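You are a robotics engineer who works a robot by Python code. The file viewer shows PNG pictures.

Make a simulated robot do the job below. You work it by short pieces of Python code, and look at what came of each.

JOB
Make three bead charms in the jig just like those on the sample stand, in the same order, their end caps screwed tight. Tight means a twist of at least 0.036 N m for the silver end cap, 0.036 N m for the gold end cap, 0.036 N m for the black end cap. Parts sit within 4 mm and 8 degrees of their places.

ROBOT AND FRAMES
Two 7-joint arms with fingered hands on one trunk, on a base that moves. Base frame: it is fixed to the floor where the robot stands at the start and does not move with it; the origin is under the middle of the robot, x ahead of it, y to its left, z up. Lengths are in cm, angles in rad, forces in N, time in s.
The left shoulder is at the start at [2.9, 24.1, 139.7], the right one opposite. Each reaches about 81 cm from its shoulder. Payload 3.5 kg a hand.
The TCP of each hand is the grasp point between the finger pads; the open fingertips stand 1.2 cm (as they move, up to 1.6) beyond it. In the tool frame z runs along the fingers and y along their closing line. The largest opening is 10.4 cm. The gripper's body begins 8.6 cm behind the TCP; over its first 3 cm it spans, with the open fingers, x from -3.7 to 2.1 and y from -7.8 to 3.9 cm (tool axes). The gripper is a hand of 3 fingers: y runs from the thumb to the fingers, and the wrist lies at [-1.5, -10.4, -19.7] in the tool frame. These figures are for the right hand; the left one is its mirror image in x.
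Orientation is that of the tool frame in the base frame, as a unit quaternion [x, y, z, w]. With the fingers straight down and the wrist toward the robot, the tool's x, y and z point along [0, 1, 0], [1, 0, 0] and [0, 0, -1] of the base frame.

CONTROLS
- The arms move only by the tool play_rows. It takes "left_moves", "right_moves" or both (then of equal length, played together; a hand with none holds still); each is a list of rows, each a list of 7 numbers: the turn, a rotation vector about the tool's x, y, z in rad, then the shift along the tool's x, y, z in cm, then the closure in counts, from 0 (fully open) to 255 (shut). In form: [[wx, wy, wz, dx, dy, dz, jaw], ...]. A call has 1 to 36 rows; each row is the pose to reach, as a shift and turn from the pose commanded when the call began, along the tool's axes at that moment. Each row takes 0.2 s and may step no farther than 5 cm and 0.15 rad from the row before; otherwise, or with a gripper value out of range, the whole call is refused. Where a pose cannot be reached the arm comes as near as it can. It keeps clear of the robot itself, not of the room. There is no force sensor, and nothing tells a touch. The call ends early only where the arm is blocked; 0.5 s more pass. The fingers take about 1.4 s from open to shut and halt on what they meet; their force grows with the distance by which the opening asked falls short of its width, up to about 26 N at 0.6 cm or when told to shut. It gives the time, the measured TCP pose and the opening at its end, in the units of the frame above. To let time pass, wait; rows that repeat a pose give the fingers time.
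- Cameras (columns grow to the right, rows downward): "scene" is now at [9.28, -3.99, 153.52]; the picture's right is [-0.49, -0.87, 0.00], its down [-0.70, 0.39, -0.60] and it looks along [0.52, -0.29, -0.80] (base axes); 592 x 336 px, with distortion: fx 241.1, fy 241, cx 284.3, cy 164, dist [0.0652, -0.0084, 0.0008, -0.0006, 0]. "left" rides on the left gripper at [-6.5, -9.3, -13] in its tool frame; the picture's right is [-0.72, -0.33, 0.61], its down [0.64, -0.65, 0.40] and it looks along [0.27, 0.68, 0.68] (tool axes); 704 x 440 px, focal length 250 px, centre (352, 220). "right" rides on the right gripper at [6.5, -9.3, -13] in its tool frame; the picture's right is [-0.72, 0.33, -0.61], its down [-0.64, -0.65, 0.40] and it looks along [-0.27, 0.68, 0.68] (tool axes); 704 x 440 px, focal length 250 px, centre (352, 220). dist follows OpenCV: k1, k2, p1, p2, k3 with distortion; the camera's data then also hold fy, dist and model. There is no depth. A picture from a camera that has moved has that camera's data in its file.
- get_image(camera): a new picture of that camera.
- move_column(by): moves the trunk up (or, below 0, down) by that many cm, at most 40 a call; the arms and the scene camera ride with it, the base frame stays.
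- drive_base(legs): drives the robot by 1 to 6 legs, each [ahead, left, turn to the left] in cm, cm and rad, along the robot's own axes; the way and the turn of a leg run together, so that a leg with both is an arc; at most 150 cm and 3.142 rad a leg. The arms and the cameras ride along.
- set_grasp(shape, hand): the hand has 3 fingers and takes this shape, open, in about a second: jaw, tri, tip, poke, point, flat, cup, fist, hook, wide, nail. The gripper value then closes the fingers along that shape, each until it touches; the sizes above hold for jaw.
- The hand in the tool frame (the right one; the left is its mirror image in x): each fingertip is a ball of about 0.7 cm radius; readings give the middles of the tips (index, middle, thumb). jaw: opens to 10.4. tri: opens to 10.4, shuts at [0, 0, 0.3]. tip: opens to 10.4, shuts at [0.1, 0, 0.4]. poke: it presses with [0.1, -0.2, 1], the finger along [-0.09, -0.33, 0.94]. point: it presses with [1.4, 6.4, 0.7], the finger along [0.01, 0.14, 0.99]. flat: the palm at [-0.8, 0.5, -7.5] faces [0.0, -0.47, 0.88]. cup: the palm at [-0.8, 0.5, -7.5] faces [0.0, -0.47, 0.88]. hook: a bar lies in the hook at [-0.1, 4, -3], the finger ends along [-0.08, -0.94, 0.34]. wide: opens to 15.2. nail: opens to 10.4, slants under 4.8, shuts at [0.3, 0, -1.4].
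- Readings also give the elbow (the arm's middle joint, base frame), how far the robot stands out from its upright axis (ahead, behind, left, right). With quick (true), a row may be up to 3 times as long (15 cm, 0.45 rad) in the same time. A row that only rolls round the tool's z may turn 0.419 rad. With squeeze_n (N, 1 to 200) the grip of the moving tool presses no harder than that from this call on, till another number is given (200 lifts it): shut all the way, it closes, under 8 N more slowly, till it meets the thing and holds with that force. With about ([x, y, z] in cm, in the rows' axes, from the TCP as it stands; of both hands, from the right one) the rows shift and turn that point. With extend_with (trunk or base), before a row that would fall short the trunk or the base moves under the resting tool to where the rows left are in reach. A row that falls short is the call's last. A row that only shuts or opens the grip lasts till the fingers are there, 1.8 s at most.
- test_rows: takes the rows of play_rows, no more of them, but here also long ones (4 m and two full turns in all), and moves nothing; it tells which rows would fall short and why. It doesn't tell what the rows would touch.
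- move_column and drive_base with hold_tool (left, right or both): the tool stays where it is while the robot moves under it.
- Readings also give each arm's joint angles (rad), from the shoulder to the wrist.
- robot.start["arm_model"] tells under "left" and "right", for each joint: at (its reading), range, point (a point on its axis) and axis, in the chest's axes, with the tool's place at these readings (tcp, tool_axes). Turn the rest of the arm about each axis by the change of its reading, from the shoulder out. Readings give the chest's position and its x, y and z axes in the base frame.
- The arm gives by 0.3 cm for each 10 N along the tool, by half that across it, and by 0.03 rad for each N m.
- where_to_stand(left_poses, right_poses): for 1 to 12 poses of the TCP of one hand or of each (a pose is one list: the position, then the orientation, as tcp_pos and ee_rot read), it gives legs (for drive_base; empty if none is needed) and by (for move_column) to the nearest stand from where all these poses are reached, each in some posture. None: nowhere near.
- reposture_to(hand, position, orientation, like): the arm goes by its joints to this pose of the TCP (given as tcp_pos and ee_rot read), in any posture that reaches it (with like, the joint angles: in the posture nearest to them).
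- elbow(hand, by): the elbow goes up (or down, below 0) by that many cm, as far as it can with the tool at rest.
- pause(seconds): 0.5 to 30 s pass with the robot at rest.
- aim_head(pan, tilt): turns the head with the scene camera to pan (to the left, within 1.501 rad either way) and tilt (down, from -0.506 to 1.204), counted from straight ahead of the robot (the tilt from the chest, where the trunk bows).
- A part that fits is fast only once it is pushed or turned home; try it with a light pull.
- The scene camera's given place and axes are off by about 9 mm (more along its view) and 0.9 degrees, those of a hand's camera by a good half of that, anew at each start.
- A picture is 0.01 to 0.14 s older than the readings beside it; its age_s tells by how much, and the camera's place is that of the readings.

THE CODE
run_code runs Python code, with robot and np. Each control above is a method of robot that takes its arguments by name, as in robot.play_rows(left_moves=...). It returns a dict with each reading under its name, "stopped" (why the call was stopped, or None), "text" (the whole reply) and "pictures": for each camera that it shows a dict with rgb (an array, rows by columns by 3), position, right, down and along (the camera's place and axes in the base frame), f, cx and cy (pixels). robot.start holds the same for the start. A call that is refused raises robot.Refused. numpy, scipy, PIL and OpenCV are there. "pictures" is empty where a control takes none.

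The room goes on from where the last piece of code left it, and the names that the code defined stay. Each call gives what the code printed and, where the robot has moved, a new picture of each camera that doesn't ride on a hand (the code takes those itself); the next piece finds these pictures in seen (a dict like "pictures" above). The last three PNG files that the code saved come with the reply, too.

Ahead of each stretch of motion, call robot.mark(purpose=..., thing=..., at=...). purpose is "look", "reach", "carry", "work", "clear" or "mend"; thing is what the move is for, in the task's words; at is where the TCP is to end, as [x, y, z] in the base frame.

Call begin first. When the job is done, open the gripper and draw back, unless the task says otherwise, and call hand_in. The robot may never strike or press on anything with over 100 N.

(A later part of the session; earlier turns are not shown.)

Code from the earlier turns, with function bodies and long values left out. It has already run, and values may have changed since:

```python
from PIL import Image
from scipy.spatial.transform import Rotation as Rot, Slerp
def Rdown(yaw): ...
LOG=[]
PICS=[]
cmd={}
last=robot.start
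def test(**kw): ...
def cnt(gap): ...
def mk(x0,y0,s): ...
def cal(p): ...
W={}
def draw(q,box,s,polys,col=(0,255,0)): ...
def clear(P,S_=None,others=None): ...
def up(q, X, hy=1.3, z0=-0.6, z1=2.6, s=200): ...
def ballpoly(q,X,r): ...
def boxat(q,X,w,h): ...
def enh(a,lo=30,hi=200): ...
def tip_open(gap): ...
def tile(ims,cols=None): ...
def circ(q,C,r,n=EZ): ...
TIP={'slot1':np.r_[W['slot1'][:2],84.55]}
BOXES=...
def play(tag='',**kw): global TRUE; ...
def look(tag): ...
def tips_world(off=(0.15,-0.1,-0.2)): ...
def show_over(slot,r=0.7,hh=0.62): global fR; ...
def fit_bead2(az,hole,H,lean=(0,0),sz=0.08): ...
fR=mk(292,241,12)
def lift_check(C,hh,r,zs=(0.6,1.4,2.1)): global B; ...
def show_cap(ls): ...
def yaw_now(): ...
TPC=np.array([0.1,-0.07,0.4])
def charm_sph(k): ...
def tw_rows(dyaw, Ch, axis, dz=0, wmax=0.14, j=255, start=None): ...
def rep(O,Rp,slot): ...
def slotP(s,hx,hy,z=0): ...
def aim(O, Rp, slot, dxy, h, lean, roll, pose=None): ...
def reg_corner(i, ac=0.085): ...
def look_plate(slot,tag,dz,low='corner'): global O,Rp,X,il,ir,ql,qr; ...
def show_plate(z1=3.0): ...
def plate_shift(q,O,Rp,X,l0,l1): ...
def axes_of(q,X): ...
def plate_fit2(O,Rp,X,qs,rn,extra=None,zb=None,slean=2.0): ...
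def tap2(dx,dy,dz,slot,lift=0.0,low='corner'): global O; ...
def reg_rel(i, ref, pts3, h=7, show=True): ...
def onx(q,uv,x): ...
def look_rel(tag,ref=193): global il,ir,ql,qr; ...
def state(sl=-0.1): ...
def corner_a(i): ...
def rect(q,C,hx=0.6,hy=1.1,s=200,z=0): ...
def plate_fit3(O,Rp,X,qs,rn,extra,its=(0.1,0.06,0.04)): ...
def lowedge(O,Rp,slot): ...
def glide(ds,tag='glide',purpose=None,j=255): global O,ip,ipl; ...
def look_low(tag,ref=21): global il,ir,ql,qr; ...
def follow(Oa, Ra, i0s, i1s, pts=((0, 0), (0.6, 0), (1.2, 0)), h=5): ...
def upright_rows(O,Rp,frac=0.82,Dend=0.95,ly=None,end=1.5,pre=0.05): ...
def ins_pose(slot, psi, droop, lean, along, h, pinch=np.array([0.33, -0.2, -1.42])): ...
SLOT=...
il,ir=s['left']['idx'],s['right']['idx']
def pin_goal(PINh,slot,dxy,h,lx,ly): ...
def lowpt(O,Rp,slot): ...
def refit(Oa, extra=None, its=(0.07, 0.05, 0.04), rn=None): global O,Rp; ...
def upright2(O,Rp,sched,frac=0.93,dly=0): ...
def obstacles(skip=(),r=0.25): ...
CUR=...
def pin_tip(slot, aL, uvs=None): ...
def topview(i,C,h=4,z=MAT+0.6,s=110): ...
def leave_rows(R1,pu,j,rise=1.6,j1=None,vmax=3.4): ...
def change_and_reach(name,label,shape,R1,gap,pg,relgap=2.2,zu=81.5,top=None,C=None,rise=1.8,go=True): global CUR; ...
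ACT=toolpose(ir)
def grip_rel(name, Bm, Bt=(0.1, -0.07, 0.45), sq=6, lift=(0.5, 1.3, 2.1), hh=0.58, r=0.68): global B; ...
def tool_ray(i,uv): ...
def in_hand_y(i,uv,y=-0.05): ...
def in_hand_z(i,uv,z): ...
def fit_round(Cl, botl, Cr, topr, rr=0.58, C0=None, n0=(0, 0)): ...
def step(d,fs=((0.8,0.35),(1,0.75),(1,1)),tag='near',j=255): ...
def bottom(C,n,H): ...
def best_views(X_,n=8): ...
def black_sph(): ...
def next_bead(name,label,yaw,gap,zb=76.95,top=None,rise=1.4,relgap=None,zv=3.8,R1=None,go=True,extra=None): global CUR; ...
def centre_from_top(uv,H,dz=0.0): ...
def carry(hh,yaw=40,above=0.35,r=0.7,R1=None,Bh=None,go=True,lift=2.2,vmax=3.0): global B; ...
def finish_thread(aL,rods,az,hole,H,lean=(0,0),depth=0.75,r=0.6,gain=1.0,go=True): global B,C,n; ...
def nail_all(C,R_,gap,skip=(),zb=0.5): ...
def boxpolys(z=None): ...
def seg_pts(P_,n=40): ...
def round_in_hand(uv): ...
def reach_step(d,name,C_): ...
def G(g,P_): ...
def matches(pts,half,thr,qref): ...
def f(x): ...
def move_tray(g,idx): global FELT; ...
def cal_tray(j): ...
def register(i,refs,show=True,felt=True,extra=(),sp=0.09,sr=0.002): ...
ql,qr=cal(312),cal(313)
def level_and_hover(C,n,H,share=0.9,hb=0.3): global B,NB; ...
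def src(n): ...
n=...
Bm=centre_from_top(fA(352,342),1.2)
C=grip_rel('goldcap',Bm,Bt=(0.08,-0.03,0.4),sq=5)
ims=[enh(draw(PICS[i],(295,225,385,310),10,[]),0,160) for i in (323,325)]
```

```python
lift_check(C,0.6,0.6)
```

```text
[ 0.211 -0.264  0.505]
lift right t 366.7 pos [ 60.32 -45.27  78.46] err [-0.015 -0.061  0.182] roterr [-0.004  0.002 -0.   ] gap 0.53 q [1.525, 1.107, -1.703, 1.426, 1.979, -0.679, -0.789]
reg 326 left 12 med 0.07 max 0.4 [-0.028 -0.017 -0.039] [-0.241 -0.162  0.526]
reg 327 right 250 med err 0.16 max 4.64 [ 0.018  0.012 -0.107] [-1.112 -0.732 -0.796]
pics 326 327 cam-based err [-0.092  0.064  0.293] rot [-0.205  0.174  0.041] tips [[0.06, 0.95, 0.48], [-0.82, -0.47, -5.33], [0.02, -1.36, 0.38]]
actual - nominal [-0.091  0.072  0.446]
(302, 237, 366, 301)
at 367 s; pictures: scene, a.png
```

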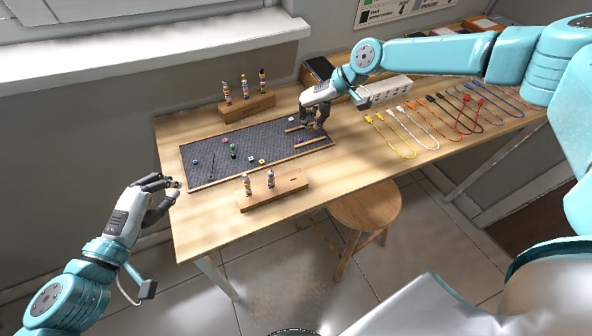

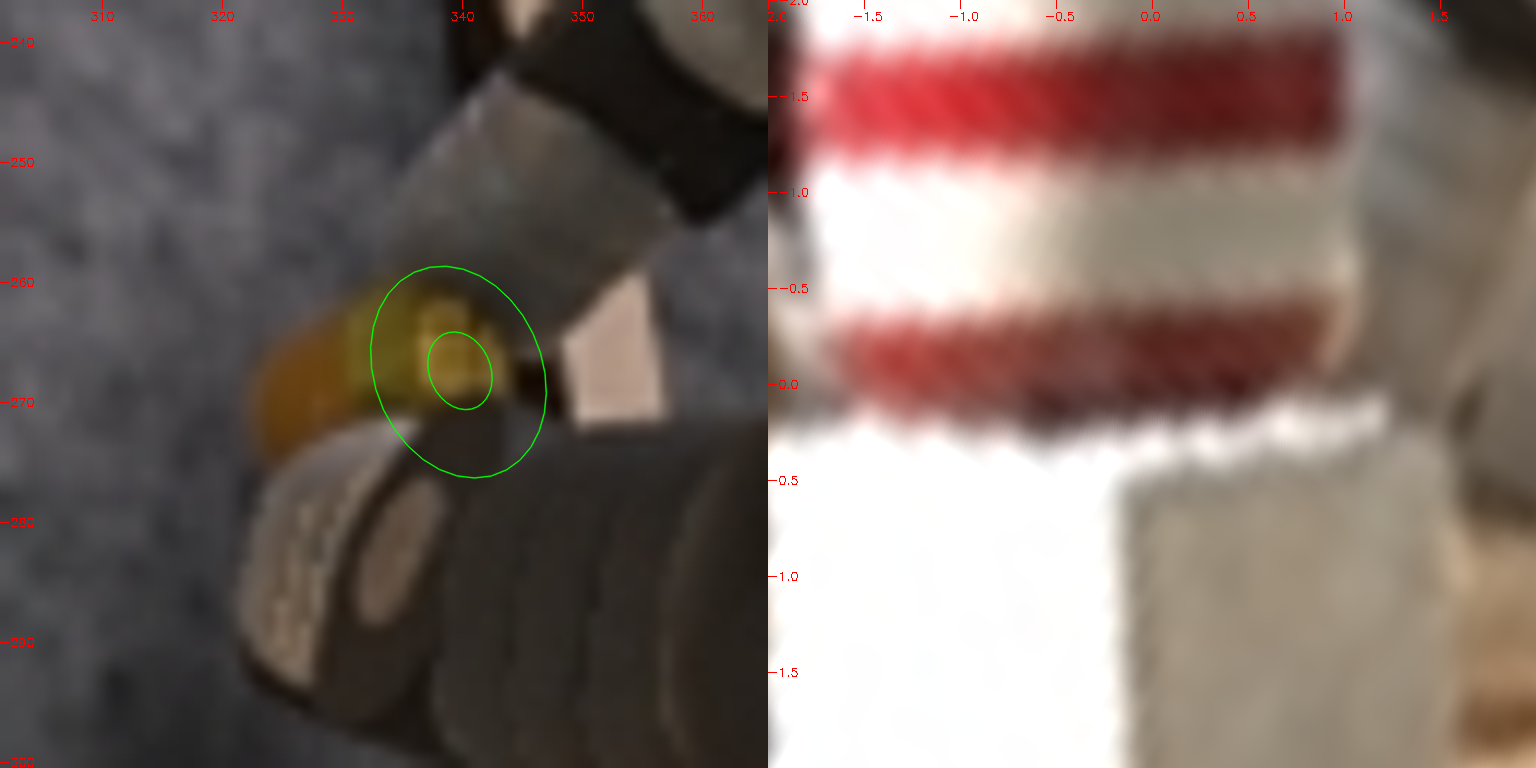

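```python
for y in range(-25,155,15):
    R_=Rdown(y);p_=np.r_[TIP['slot2'][:2],84.47]-R_@TPC
    print(y,[clear([(p_,R_,0)],S_=tip_open(g),others=charm_sph('slot1')).ravel()[1:] for g in(1.0,2.6)])
print(ql['position'])
carry(0.6,yaw=42,above=0.3,r=0.6,Bh=(0.15,-0.2,0.5),lift=0)
```

```text
-25 [array([17.1,  3.6]), array([17.1,  3.7])]
-10 [array([18.3,  4. ]), array([18.2,  4.2])]
5 [array([17.4,  3.9]), array([17.2,  4. ])]
20 [array([16.5,  3.5]), array([16.1,  3.5])]
35 [array([15.8,  3. ]), array([15.3,  2.8])]
50 [array([15.3,  2.4]), array([14.8,  2.1])]
65 [array([15.2,  1.9]), array([14.6,  1.4])]
80 [array([15.4,  1.7]), array([14.9,  1.1])]
95 [array([15.5,  1.8]), array([15.4,  1.2])]
110 [array([15.8,  2.1]), array([15.8,  1.8])]
125 [array([16.3,  2.4]), array([16.3,  2.4])]
140 [array([17.1,  3. ]), array([17.1,  3. ])]
[40.099 -1.468 82.453]
13 [[ 2.   3.9  6.   7.6  8.5  9.3  8.5  8.7  8.6  8.4  7.9  7.6  7.5]
 [31.1 29.9 28.3 26.4 24.3 22.2 20.1 18.  16.5 15.9 15.7 15.6 15.6]
 [18.5 17.2 15.4 13.3 10.8  8.1  5.5  3.   1.5  1.2  0.7  0.4  0.3]]
every row is in reach
right fingertips at the last pose, as now bent (base frame): [[49.6, -26.3, 85.9], [49.2, -28.0, 91.8], [48.0, -28.0, 86.1]]
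carry right t 369.5 pos [ 48.97 -27.07  86.34] err [ 0.018 -0.169  0.39 ] roterr [ 0.004  0.    -0.003] gap 0.5 q [1.738, 1.096, -1.794, 2.276, 1.026, -0.831, 0.637]
reg 328 left 14 med 0.12 max 0.42 [-0.005  0.003 -0.007] [-0.232  0.074  0.06 ]
reg 329 right 80 med err 0.3 max 2.53 [ 0.037 -0.02  -0.063] [1.487 0.114 3.692]
pics 328 329 cam-based err [ 0.085 -0.068  0.345] rot [ 0.397  0.126 -0.152] tips [[0.06, 0.95, 0.48], [-0.8, -0.32, -5.38], [0.02, -1.36, 0.38]]
actual - nominal [ 0.067 -0.054  0.434]
bead rel tip [ 0.084 -0.064  1.245]
(295, 240, 359, 304)
at 370 s; pictures: scene, a.png
```

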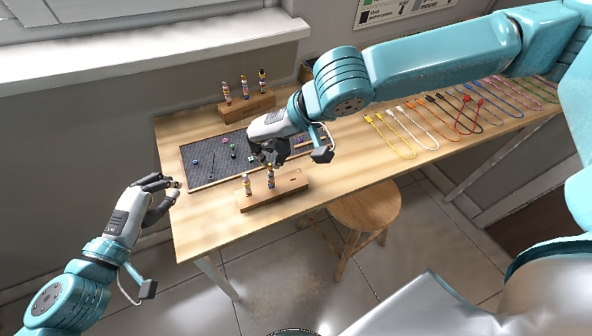

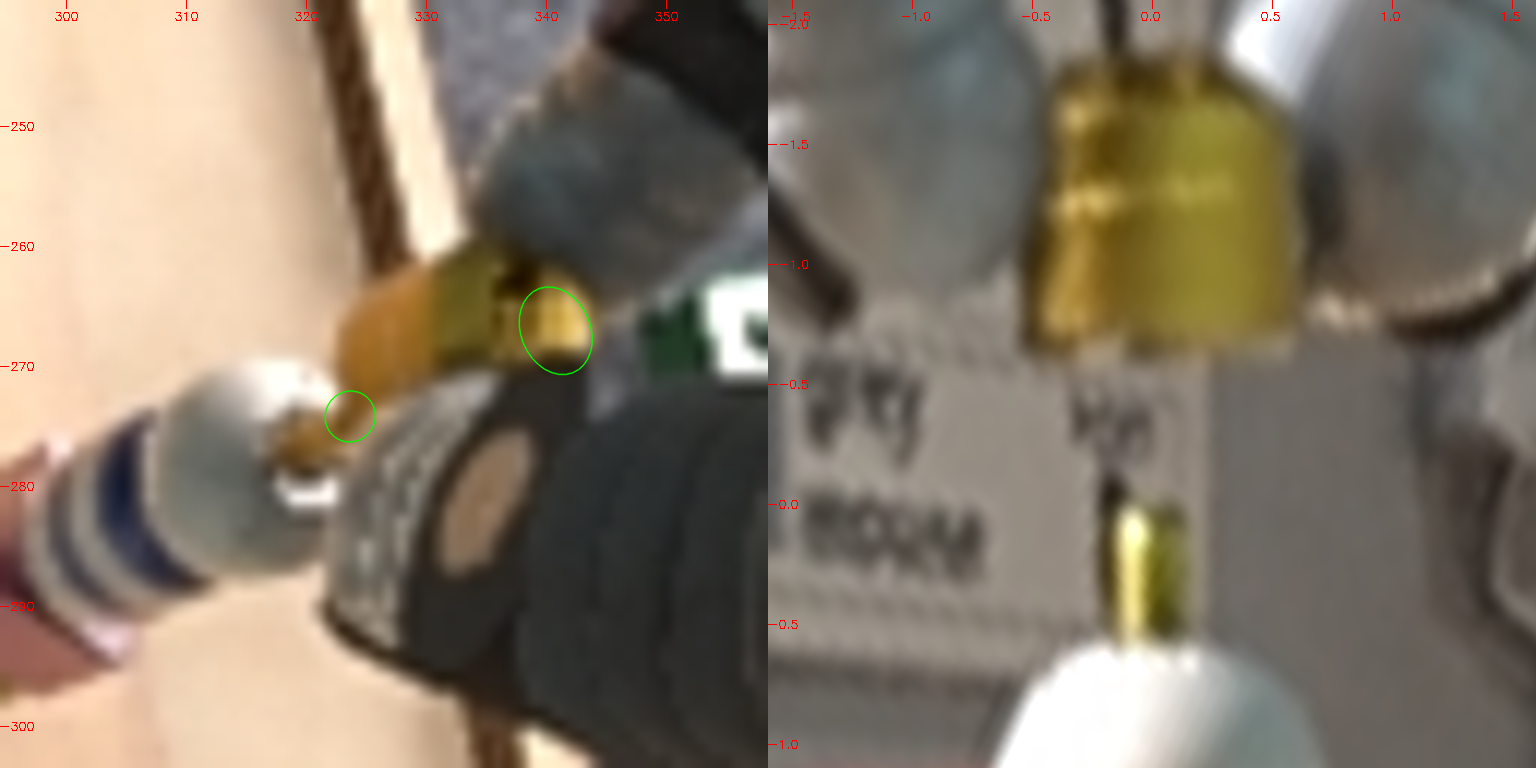

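```python
finish_thread(-0.01,[(297,440),(335,420)],(0.05,0.65),(540,312),1.26,lean=(-2,0),go=False)
def capdraw(C,n,H=1.2,name='a.png'):
    bx=boxat(qr,TIP[SLOT]+[0,0,0.3],64,64)
    cs=[circ(qr,C-n*H/2,0.59),circ(qr,C+n*(H/2-0.32),0.59),circ(qr,C+n*H/2,0.33),ballpoly(qr,TIP[SLOT]-[0,0,.15],0.15),circ(qr,TIP[SLOT]-[0,0,0.57],0.2)]
    Image.fromarray(tile([draw(qr,bx,14,cs),enh(draw(qr,bx,14,[]),0,180)])).save(name)
capdraw(C,n)
```

```text
tip moved [0.003 0.023] rel slot [0.04 0.08 7.2 ]
centre rel tip [-0.044  0.021  1.313] n [0.033 0.011 0.999] res [-0.2  0.5 -0.2  0.2] in hand [ 0.314 -0.221  0.433]
bottom rel tip [-0.06  0.01  0.68]
at 370 s; pictures: a.png
```

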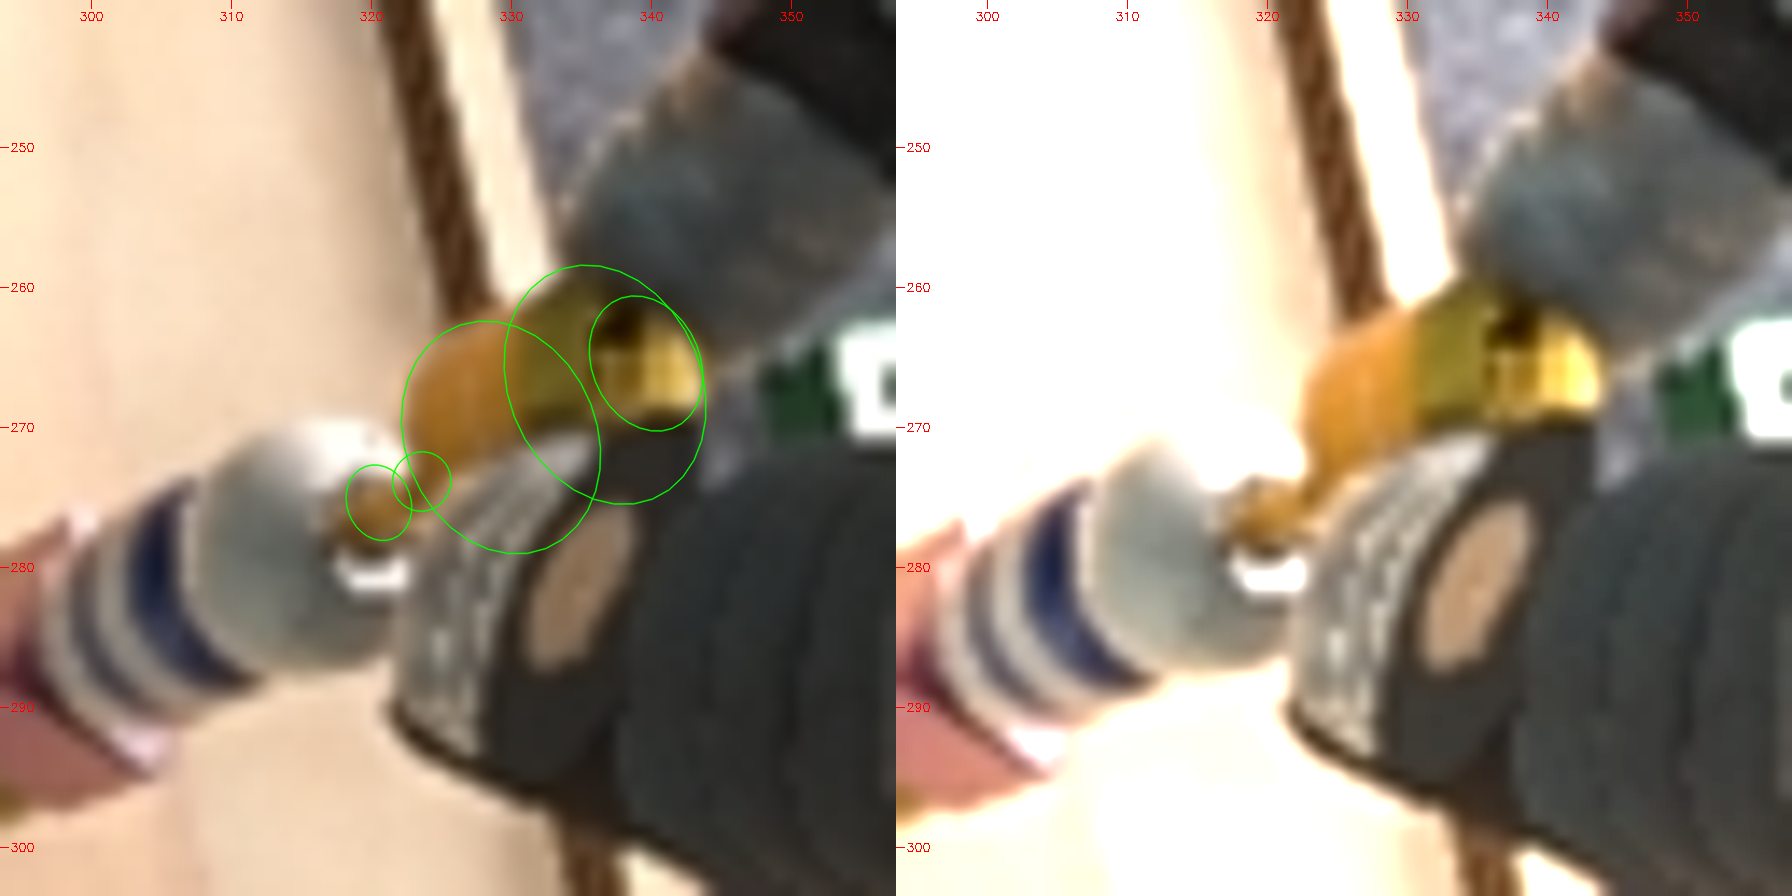

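```python
b=bottom(C,n,1.26);depth=0.45;f1=b[2]/(b[2]+depth)
step([-b[0],-b[1],-b[2]-depth],fs=((0.9,f1*0.35),(1,f1+0.03),(1,0.5+f1/2),(1,1)),tag='thread');show_over(SLOT,0.6,0.6)
```

```text
bottom rel tip [-0.06  0.01  0.68]
thread right t 370.8 pos [ 48.96 -27.05  85.6 ] err [-0.088 -0.11   0.786] roterr [-0.002 -0.002  0.002] gap 0.56 q [1.714, 1.096, -1.799, 2.269, 0.997, -0.815, 0.642]
reg 330 left 14 med 0.09 max 0.23 [ 0.005 -0.005 -0.027] [-0.224 -0.075  0.111]
reg 331 right 76 med err 0.28 max 2.61 [0.045 0.043 0.068] [ 2.654 -0.631  3.439]
pics 330 331 cam-based err [-0.057 -0.121  0.653] rot [ 0.043 -0.108  0.069] tips [[0.17, 0.82, 0.51], [-0.8, -0.32, -5.38], [0.02, -1.36, 0.38]]
actual - nominal [-0.043 -0.132  0.74 ]
asked [ 0.06 -0.01 -1.13] moved [-0.05 -0.09 -0.83]
bead rel tip [-0.088 -0.072  0.485]
(301, 235, 365, 299)
at 371 s; pictures: scene, a.png
```

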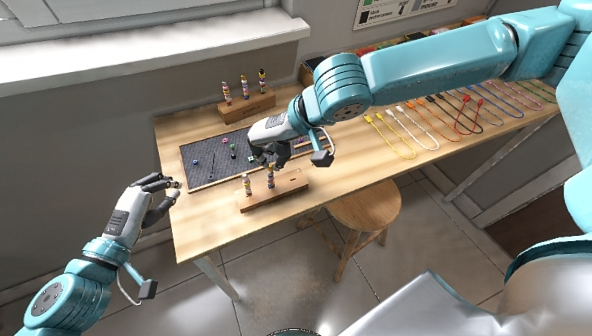

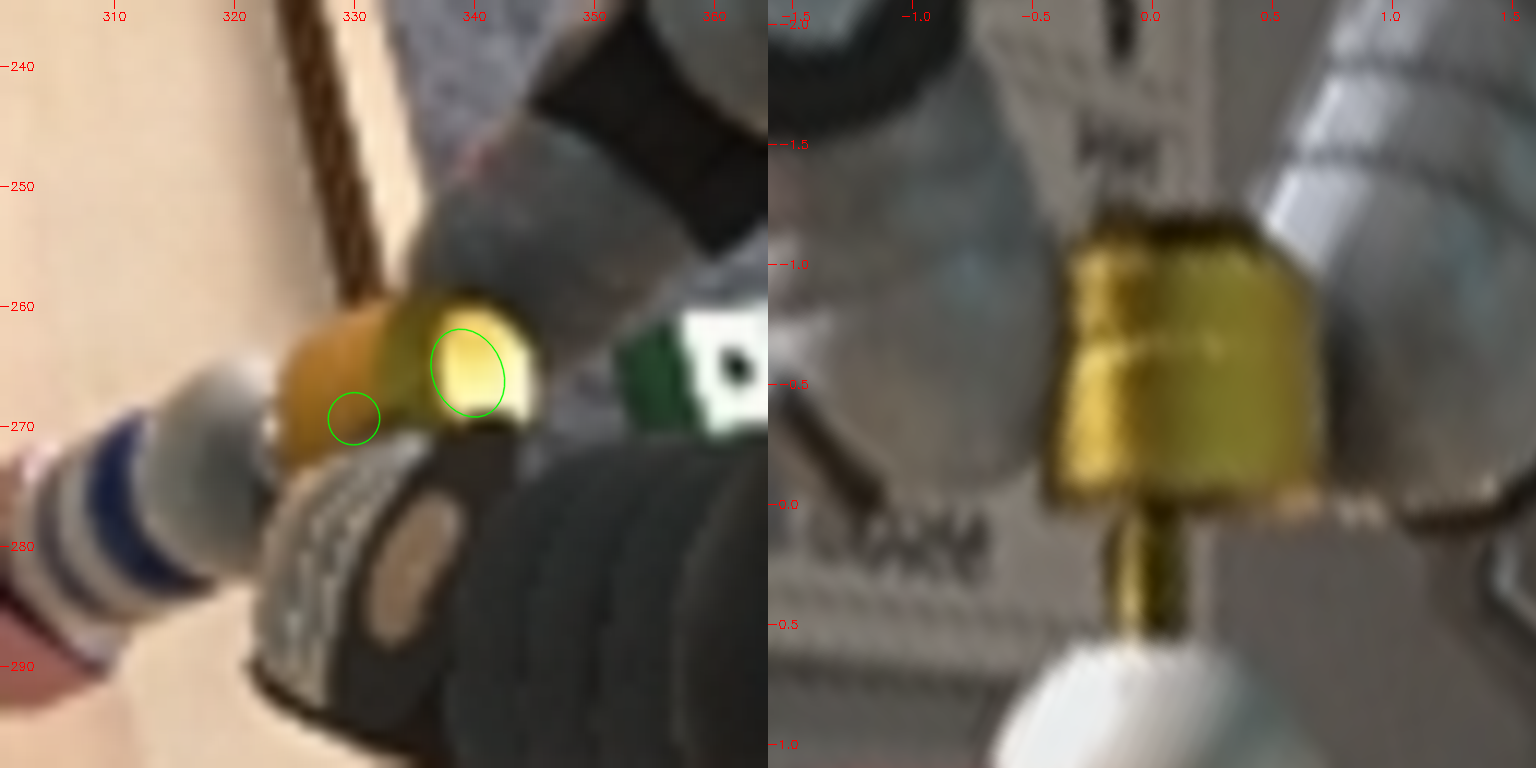

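```python
C,n=fit_bead2((0.135,0.0),fR(482,362),1.24,lean=(1,0));b=bottom(C,n,1.24);capdraw(C,n)
for i in (76,77,78,79): print(LOG[i][0],LOG[i][1]['right_tcp_pos'] if 'right_tcp_pos' in LOG[i][1] else list(LOG[i][1].keys()),LOG[i][2]['right'][0])
```

```text
centre rel tip [-0.127 -0.059  0.704] n [-0.017 -0.006  1.   ] res [-0.3  1.  -0.5  0.3] in hand [ 0.35  -0.24   0.215]
bottom rel tip [-0.12 -0.06  0.08]
carry [49.26, -21.49, 86.09] [ 49.346 -21.419  86.25 ]
thread [49.61, -21.53, 85.46] [ 49.554 -21.366  85.426]
seatcap [49.6, -21.46, 85.26] [ 49.544 -21.384  85.214]
twist [49.26, -22.0, 85.25] [ 49.379 -21.831  85.127]
at 371 s; pictures: a.png
```

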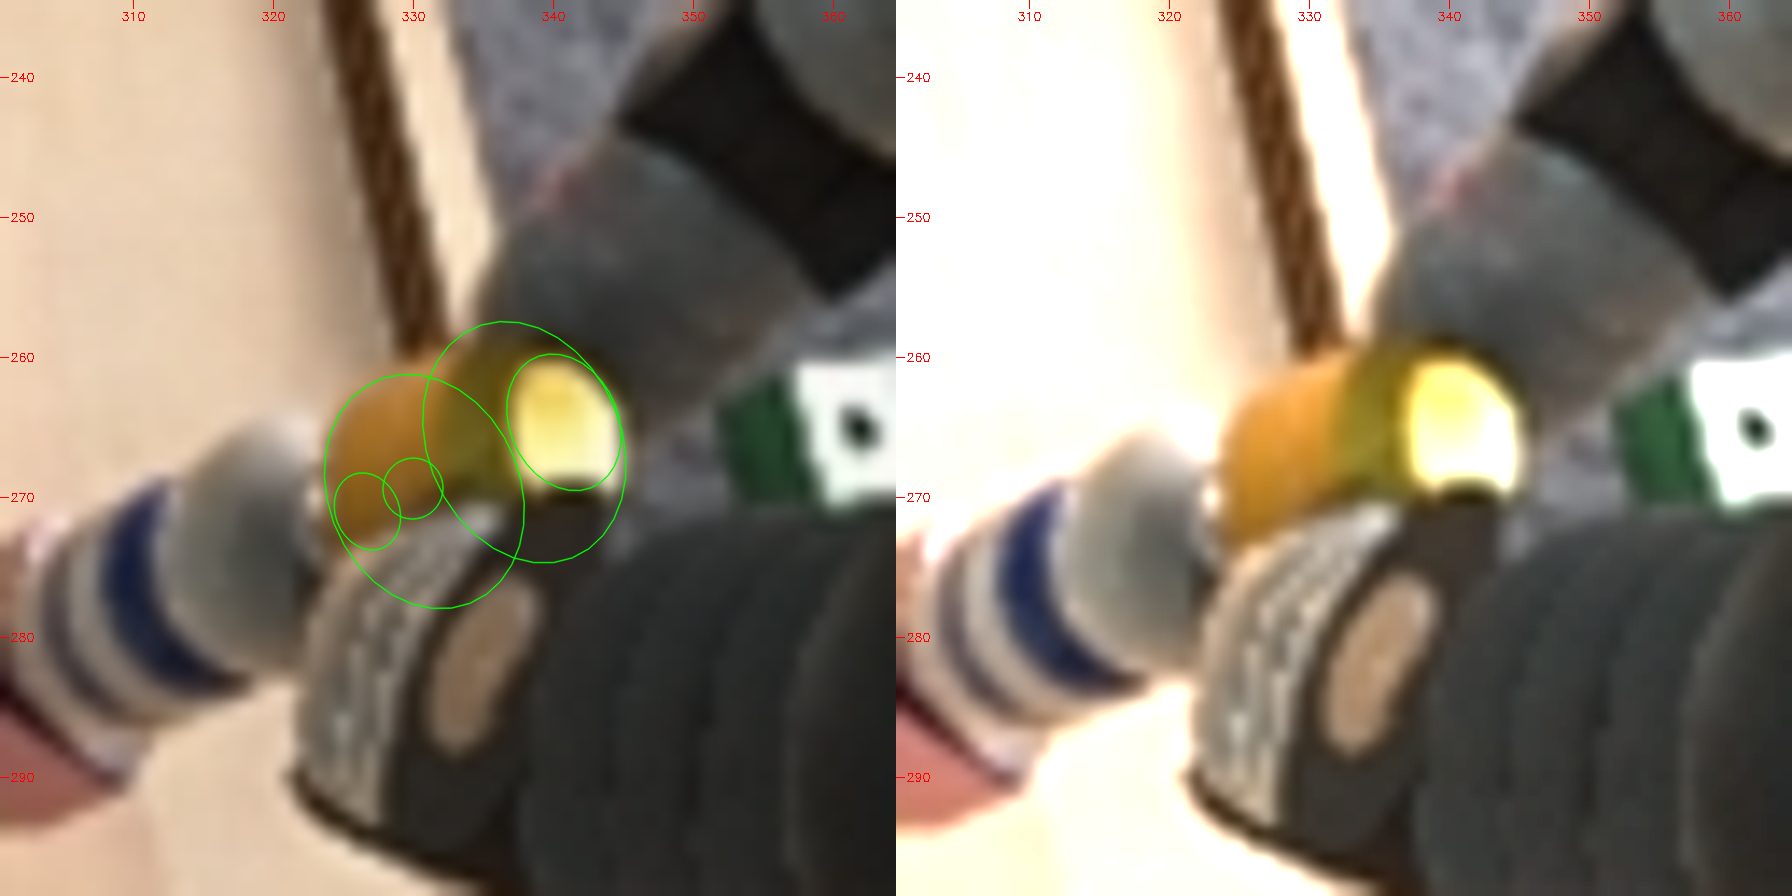

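```python
B=ACT[1].T@(C-ACT[0])
step([0.16,0.08,0.36],fs=((0.2,0.9),(1,1),(1,1)),tag='align');show_over(SLOT,0.6,0.6)
```

```text
align right t 371.6 pos [ 49.26 -27.05  85.57] err [ 0.074 -0.175  0.334] roterr [-0.005  0.001  0.001] gap 0.69 q [1.717, 1.089, -1.796, 2.26, 1.007, -0.817, 0.637]
reg 332 left 14 med 0.11 max 0.21 [0.012 0.002 0.004] [ 0.074  0.077 -0.439]
reg 333 right 79 med err 0.29 max 2.76 [ 0.011 -0.016  0.06 ] [ 2.53  -1.119  4.146]
pics 332 333 cam-based err [ 0.034 -0.128  0.306] rot [-0.052  0.114 -0.015] tips [[0.06, 0.88, 0.45], [-0.8, -0.32, -5.38], [0.02, -1.36, 0.38]]
actual - nominal [ 0.025 -0.155  0.454]
asked [0.16 0.08 0.36] moved [0.23 0.06 0.07]
bead rel tip [ 0.101 -0.002  0.779]
(298, 237, 362, 301)
at 372 s; pictures: scene, a.png
```

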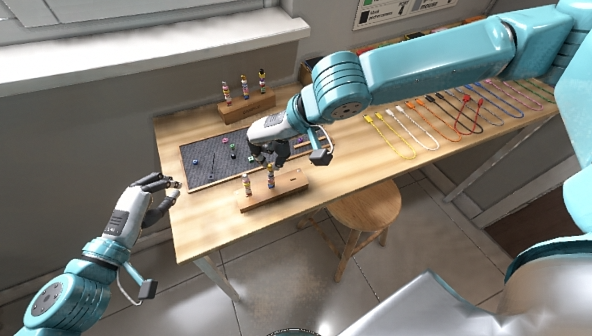

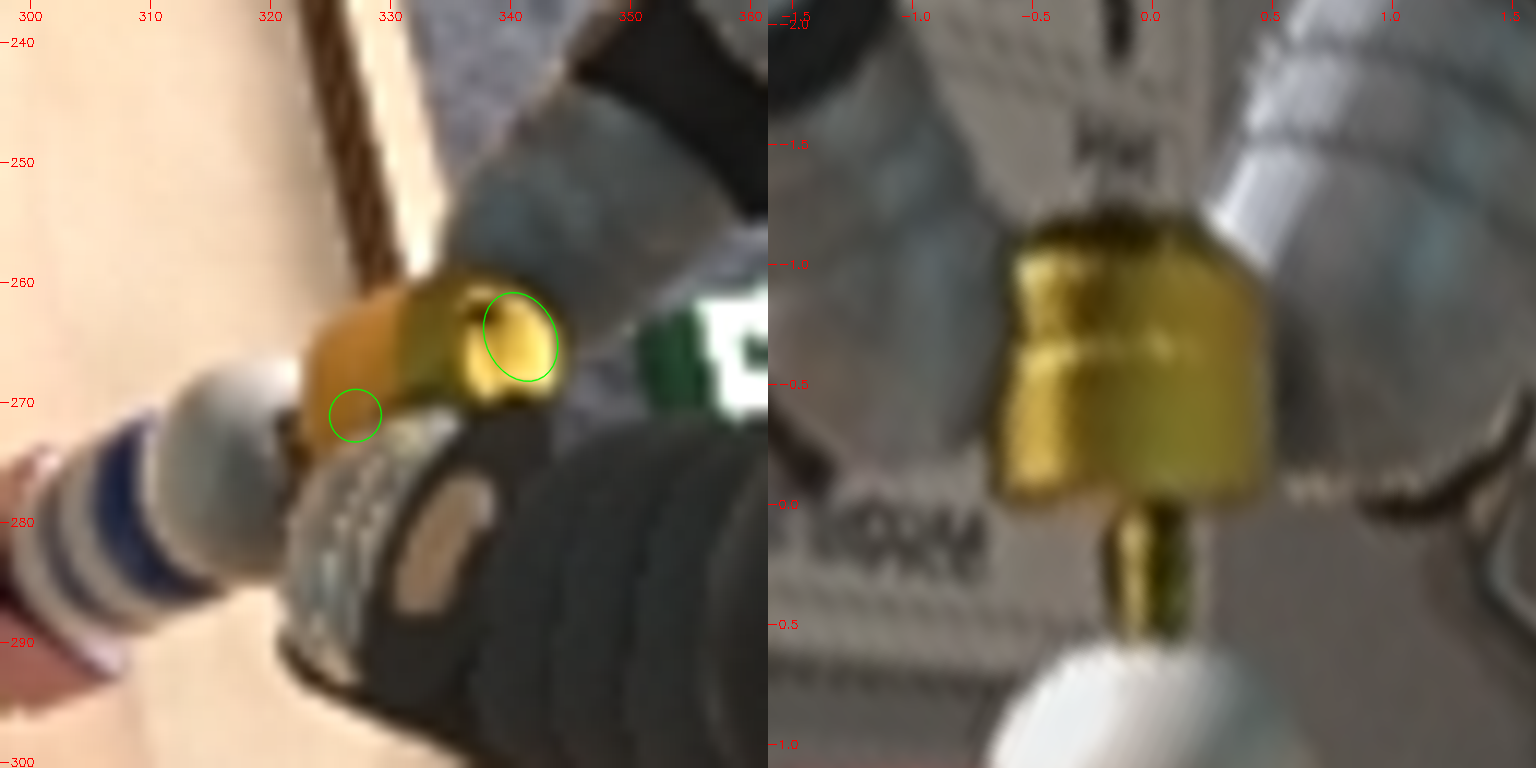

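```python
C,n=fit_bead2((-0.08,0.01),fR(512,346),1.24,lean=(0,0));b=bottom(C,n,1.24);capdraw(C,n)
```

```text
centre rel tip [ 0.1   -0.028  0.705] n [0. 0. 1.] res [-0.3  0.9 -0.4  0.3] in hand [ 0.332 -0.259  0.288]
bottom rel tip [ 0.1  -0.03  0.09]
at 372 s; pictures: a.png
```

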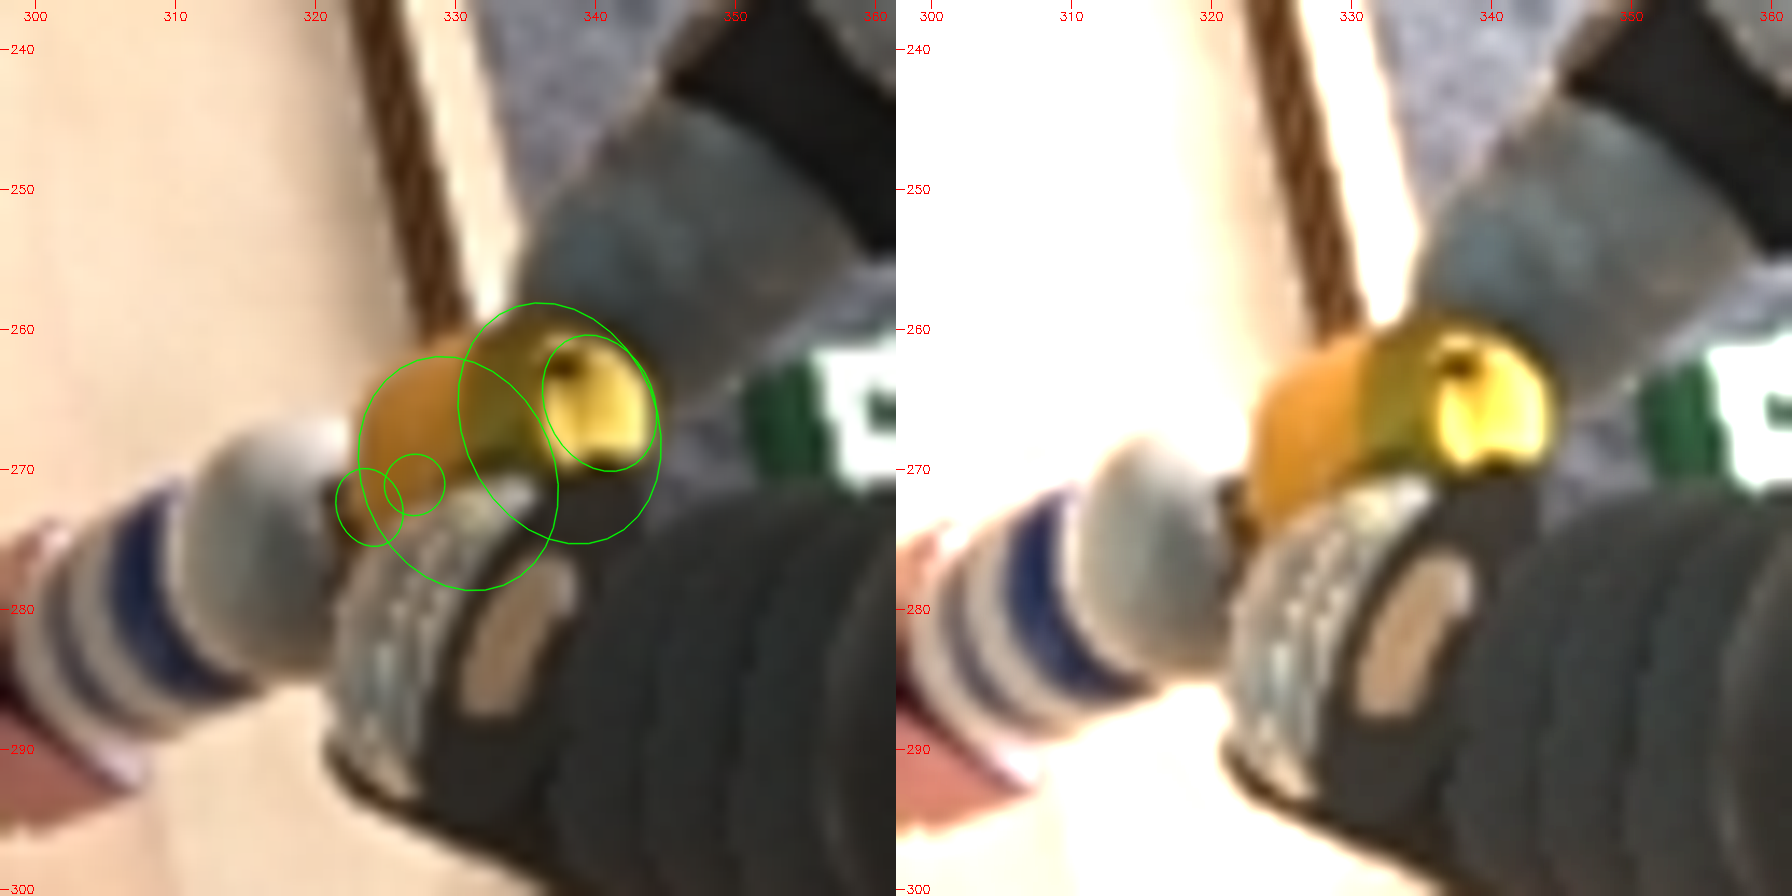

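```python
B=ACT[1].T@(C-ACT[0])
step([-0.07,0.04,-0.42],fs=((1,0.15),(1,0.6),(1,1)),tag='thread');show_over(SLOT,0.6,0.6)
```

```text
thread right t 372.6 pos [ 49.19 -27.09  85.26] err [ 0.061 -0.25   0.502] roterr [-0.004 -0.001  0.001] gap 0.68 q [1.705, 1.087, -1.799, 2.26, 0.99, -0.813, 0.646]
reg 334 left 14 med 0.1 max 0.91 [ 0.002 -0.001 -0.012] [-0.168  0.166 -0.282]
reg 335 right 77 med err 0.34 max 2.58 [ 0.033  0.107 -0.039] [ 2.291 -0.699  3.683]
pics 334 335 cam-based err [-0.002 -0.091  0.393] rot [0.013 0.007 0.021] tips [[0.06, 0.88, 0.45], [-0.85, -0.4, -5.42], [0.02, -1.36, 0.38]]
actual - nominal [ 0.003 -0.122  0.484]
asked [-0.07  0.04 -0.42] moved [-0.09  0.07 -0.39]
bead rel tip [0.008 0.045 0.315]
(303, 236, 367, 300)
at 373 s; pictures: scene, a.png
```

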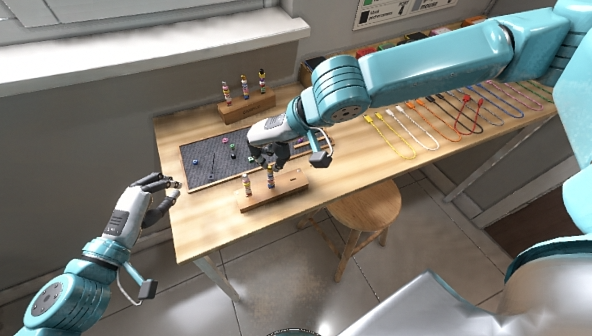

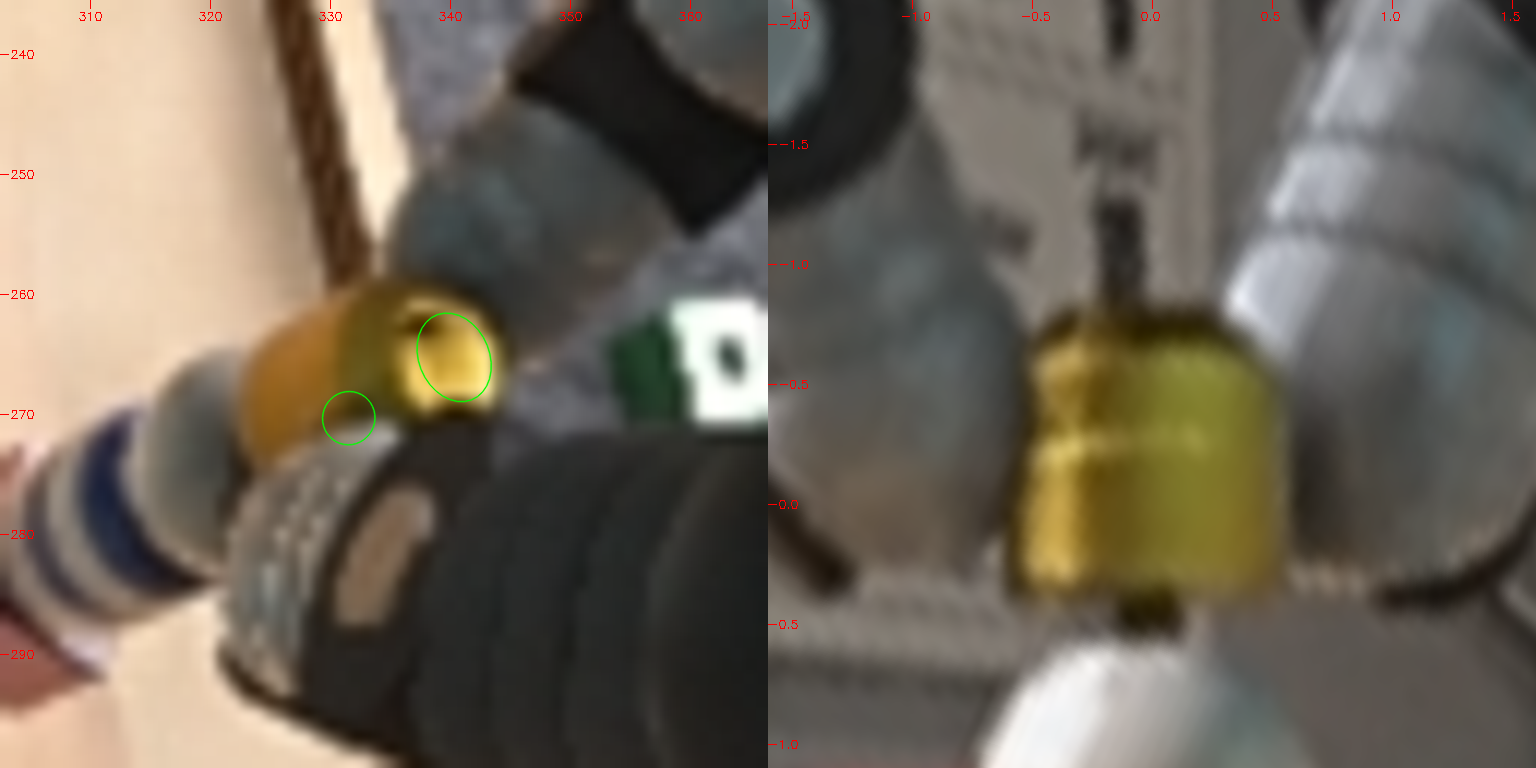

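```python
print([(q['idx'],q.get('tag')) for q in PICS if q['cam']=='left' and 100<q['idx']<190] if isinstance(PICS,list) else list(PICS.keys())[:5])
```

```text
[(102, 'grip'), (104, 'lift'), (106, 'over'), (108, 'thread'), (110, 'at'), (112, 'grip'), (114, 'over'), (116, 'thread'), (118, 'at'), (120, 'grip'), (122, 'lift'), (124, 'over'), (126, 'thread'), (128, 'seatcap'), (130, 'twist'), (132, 'rewound'), (134, 'twist'), (136, 'rew'), (138, 'twist'), (140, 'pull'), (142, 'twist'), (144, 'backoff'), (146, 'side'), (148, 'sidegrip'), (150, 'sidegrip'), (152, 'tri'), (154, 'tri at'), (156, 'tri grip'), (158, 'twist'), (160, 'ease'), (162, 'free'), (164, 'fallen'), (166, 'at'), (168, 'grip'), (170, 'lift'), (172, 'again'), (174, 'at'), (176, 'lift'), (178, 'again'), (180, 'over'), (182, 'fallen2'), (184, 'at'), (186, 'grip'), (188, 'lift')]
at 373 s; pictures: none, as the robot has not moved
```

```python
T1=np.r_[W['slot1'][:2],84.55]
ims=[up(cal(i),T1,hy=0.9,z0=-1.0,z1=1.1,s=200) for i in(126,128,130,132,134,136,138,140,142)]+[up(ql,TIP['slot2'],hy=0.9,z0=-1.0,z1=1.1,s=200)]
Image.fromarray(tile(ims,5)).save('a.png');print(TIP)
```

```text
{'slot1': array([ 49.198, -21.506,  84.55 ]), 'slot2': array([ 48.705, -26.9  ,  84.55 ])}
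at 373 s; pictures: a.png
```

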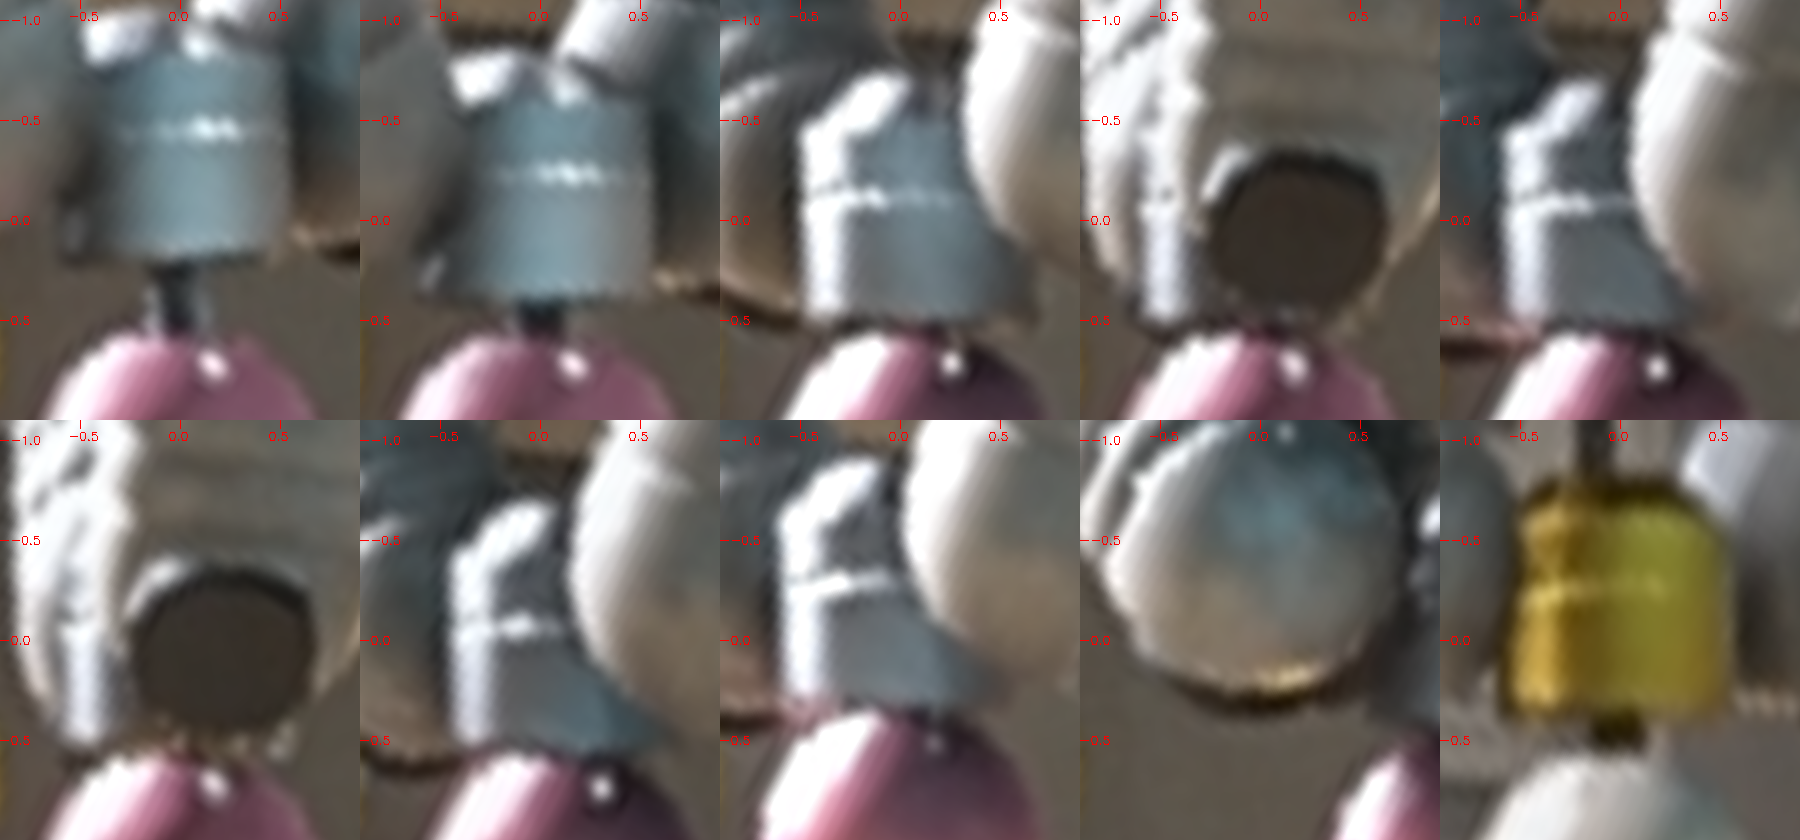

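```python
p0,R0=cmd['right'];Ch=B.copy();P=tw_rows(-60,Ch,p0+R0@Ch,dz=-0.16)
test(right=P)
robot.mark(purpose='work',thing='gold end cap',at=[float(v) for v in P[-1][0]]);play('twist',right=P);look('twist');print(ACT[0]+ACT[1]@Ch-TIP[SLOT]);show_cap([334,il])
```

```text
every row is in reach
right fingertips at the last pose, as now bent (base frame): [[49.7, -27.5, 84.6], [48.2, -28.0, 90.4], [47.6, -26.9, 84.7]]
twist right t 374.9 pos [ 48.83 -27.33  85.03] err [-0.022 -0.176  0.426] roterr [-0.006  0.005  0.005] gap 0.69 q [1.566, 0.784, -1.682, 2.356, 0.677, -1.705, 1.881]
reg 336 left 14 med 0.15 max 2.93 [ 0.004 -0.005 -0.014] [-0.102  0.145 -0.225]
reg 337 right 224 med err 0.14 max 2.71 [-0.11   0.012  0.052] [-0.248  2.413  0.409]
pics 336 337 cam-based err [-0.038 -0.177  0.451] rot [-0.457  0.314  0.274] tips [[0.06, 0.88, 0.45], [-0.85, -0.4, -5.42], [0.02, -1.36, 0.38]]
actual - nominal [-0.038 -0.201  0.548]
[-0.037 -0.037  0.217]
at 375 s; pictures: scene, a.png
```

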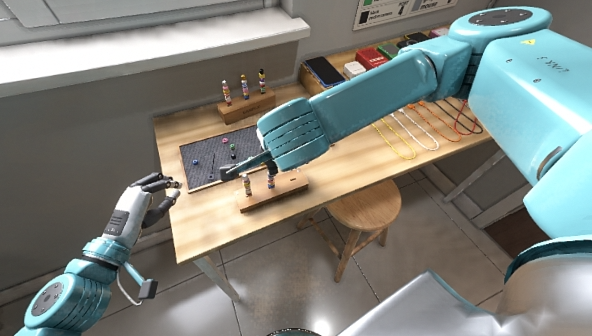

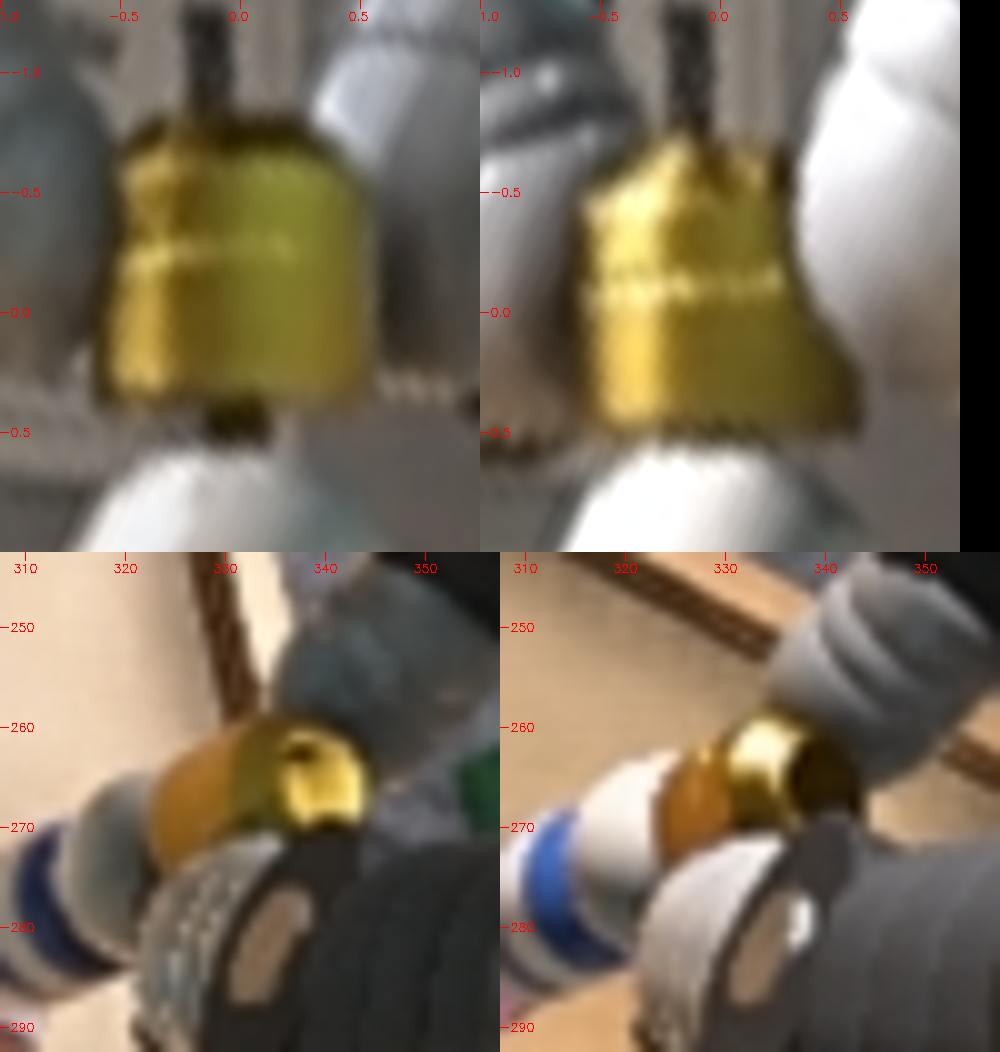

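```python
TB=np.array([0.11,-0.07,0.24])
def rewind2(yaw_to,zball=84.5,gap=2.3,w=0.25,corr=(0,0,0),gap2=1.9):
    p0,R0=cmd['right'];j=cnt(gap);a=np.radians(yaw_to-yaw_now());R1=Rdown(yaw_to)
    c0=p0+R0@TB;c1=c0+(np.r_[TIP[SLOT][:2],zball]-(ACT[0]+ACT[1]@TB))+corr
    n=int(np.ceil(abs(a)/w+1.6));ww=np.ones(n);ww[[0,-1]]=0.35;ww[[1,-2]]=0.8;t=np.cumsum(ww)/ww.sum()
    Rs=[R0@Rot.from_euler('z',-a*t_).as_matrix() for t_ in t];p1=c1-Rs[-1]@TB
    P=[(p0,R0,j),(p1,Rs[0],j)]+[(p1,R_,j if k<n-4 else cnt(gap2)) for k,R_ in enumerate(Rs[1:])]
    r_=test(right=P);assert r_['text'].startswith('every')
    robot.mark(purpose='work',thing=CUR,at=[float(v) for v in p1]);play('rewind',right=P);look('rewound');pinch_err(zball)
def pinch_err(zball=84.5):
    e=ACT[0]+ACT[1]@TB-np.r_[TIP[SLOT][:2],zball];print('pinch rel axis',e.round(2),'in tool',(ACT[1].T@e).round(2));return e
def show_pinch(name='a.png'):
    global fR
    T=TIP[SLOT];bx=boxat(qr,T,64,64);fR=mk(bx[0],bx[1],12);tw=tips_world((0.07,-0.05,-0.17))
    a=draw(qr,bx,12,[circ(qr,T+[0,0,0.67],0.33),circ(qr,T+[0,0,-0.53],0.59)]+[ballpoly(qr,t,0.7) for t in tw]);b=up(ql,T,hy=2.2,z0=-1.6,z1=1.6,s=240)
    Image.fromarray(tile([a,b])).save(name)
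rewind2(138);show_pinch()
```

```text
every row is in reach
right fingertips at the last pose, as now bent (base frame): [[48.0, -26.2, 84.3], [49.5, -26.4, 90.1], [49.7, -27.6, 84.4]]
rewind right t 379.1 pos [ 48.56 -26.67  84.68] err [-0.197 -0.06   0.379] roterr [ 0.007 -0.005 -0.002] gap 1.63 q [1.682, 0.719, -1.717, 1.585, 2.161, -1.382, -1.665]
reg 338 left 14 med 0.13 max 0.76 [ 0.006 -0.004 -0.005] [-0.127  0.154 -0.201]
reg 339 right 87 med err 0.48 max 2.27 [-0.156 -0.224  0.071] [-0.133 -0.392 -0.668]
pics 338 339 cam-based err [-0.148  0.026  0.395] rot [ 0.263 -0.496 -0.096] tips [[0.11, 1.61, 0.38], [-0.91, -0.44, -4.78], [0.05, -1.78, 0.35]]
actual - nominal [-0.155 -0.014  0.504]
pinch rel axis [-0.12  0.19 -0.04] in tool [-0.06  0.21  0.04]
at 379 s; pictures: scene
```

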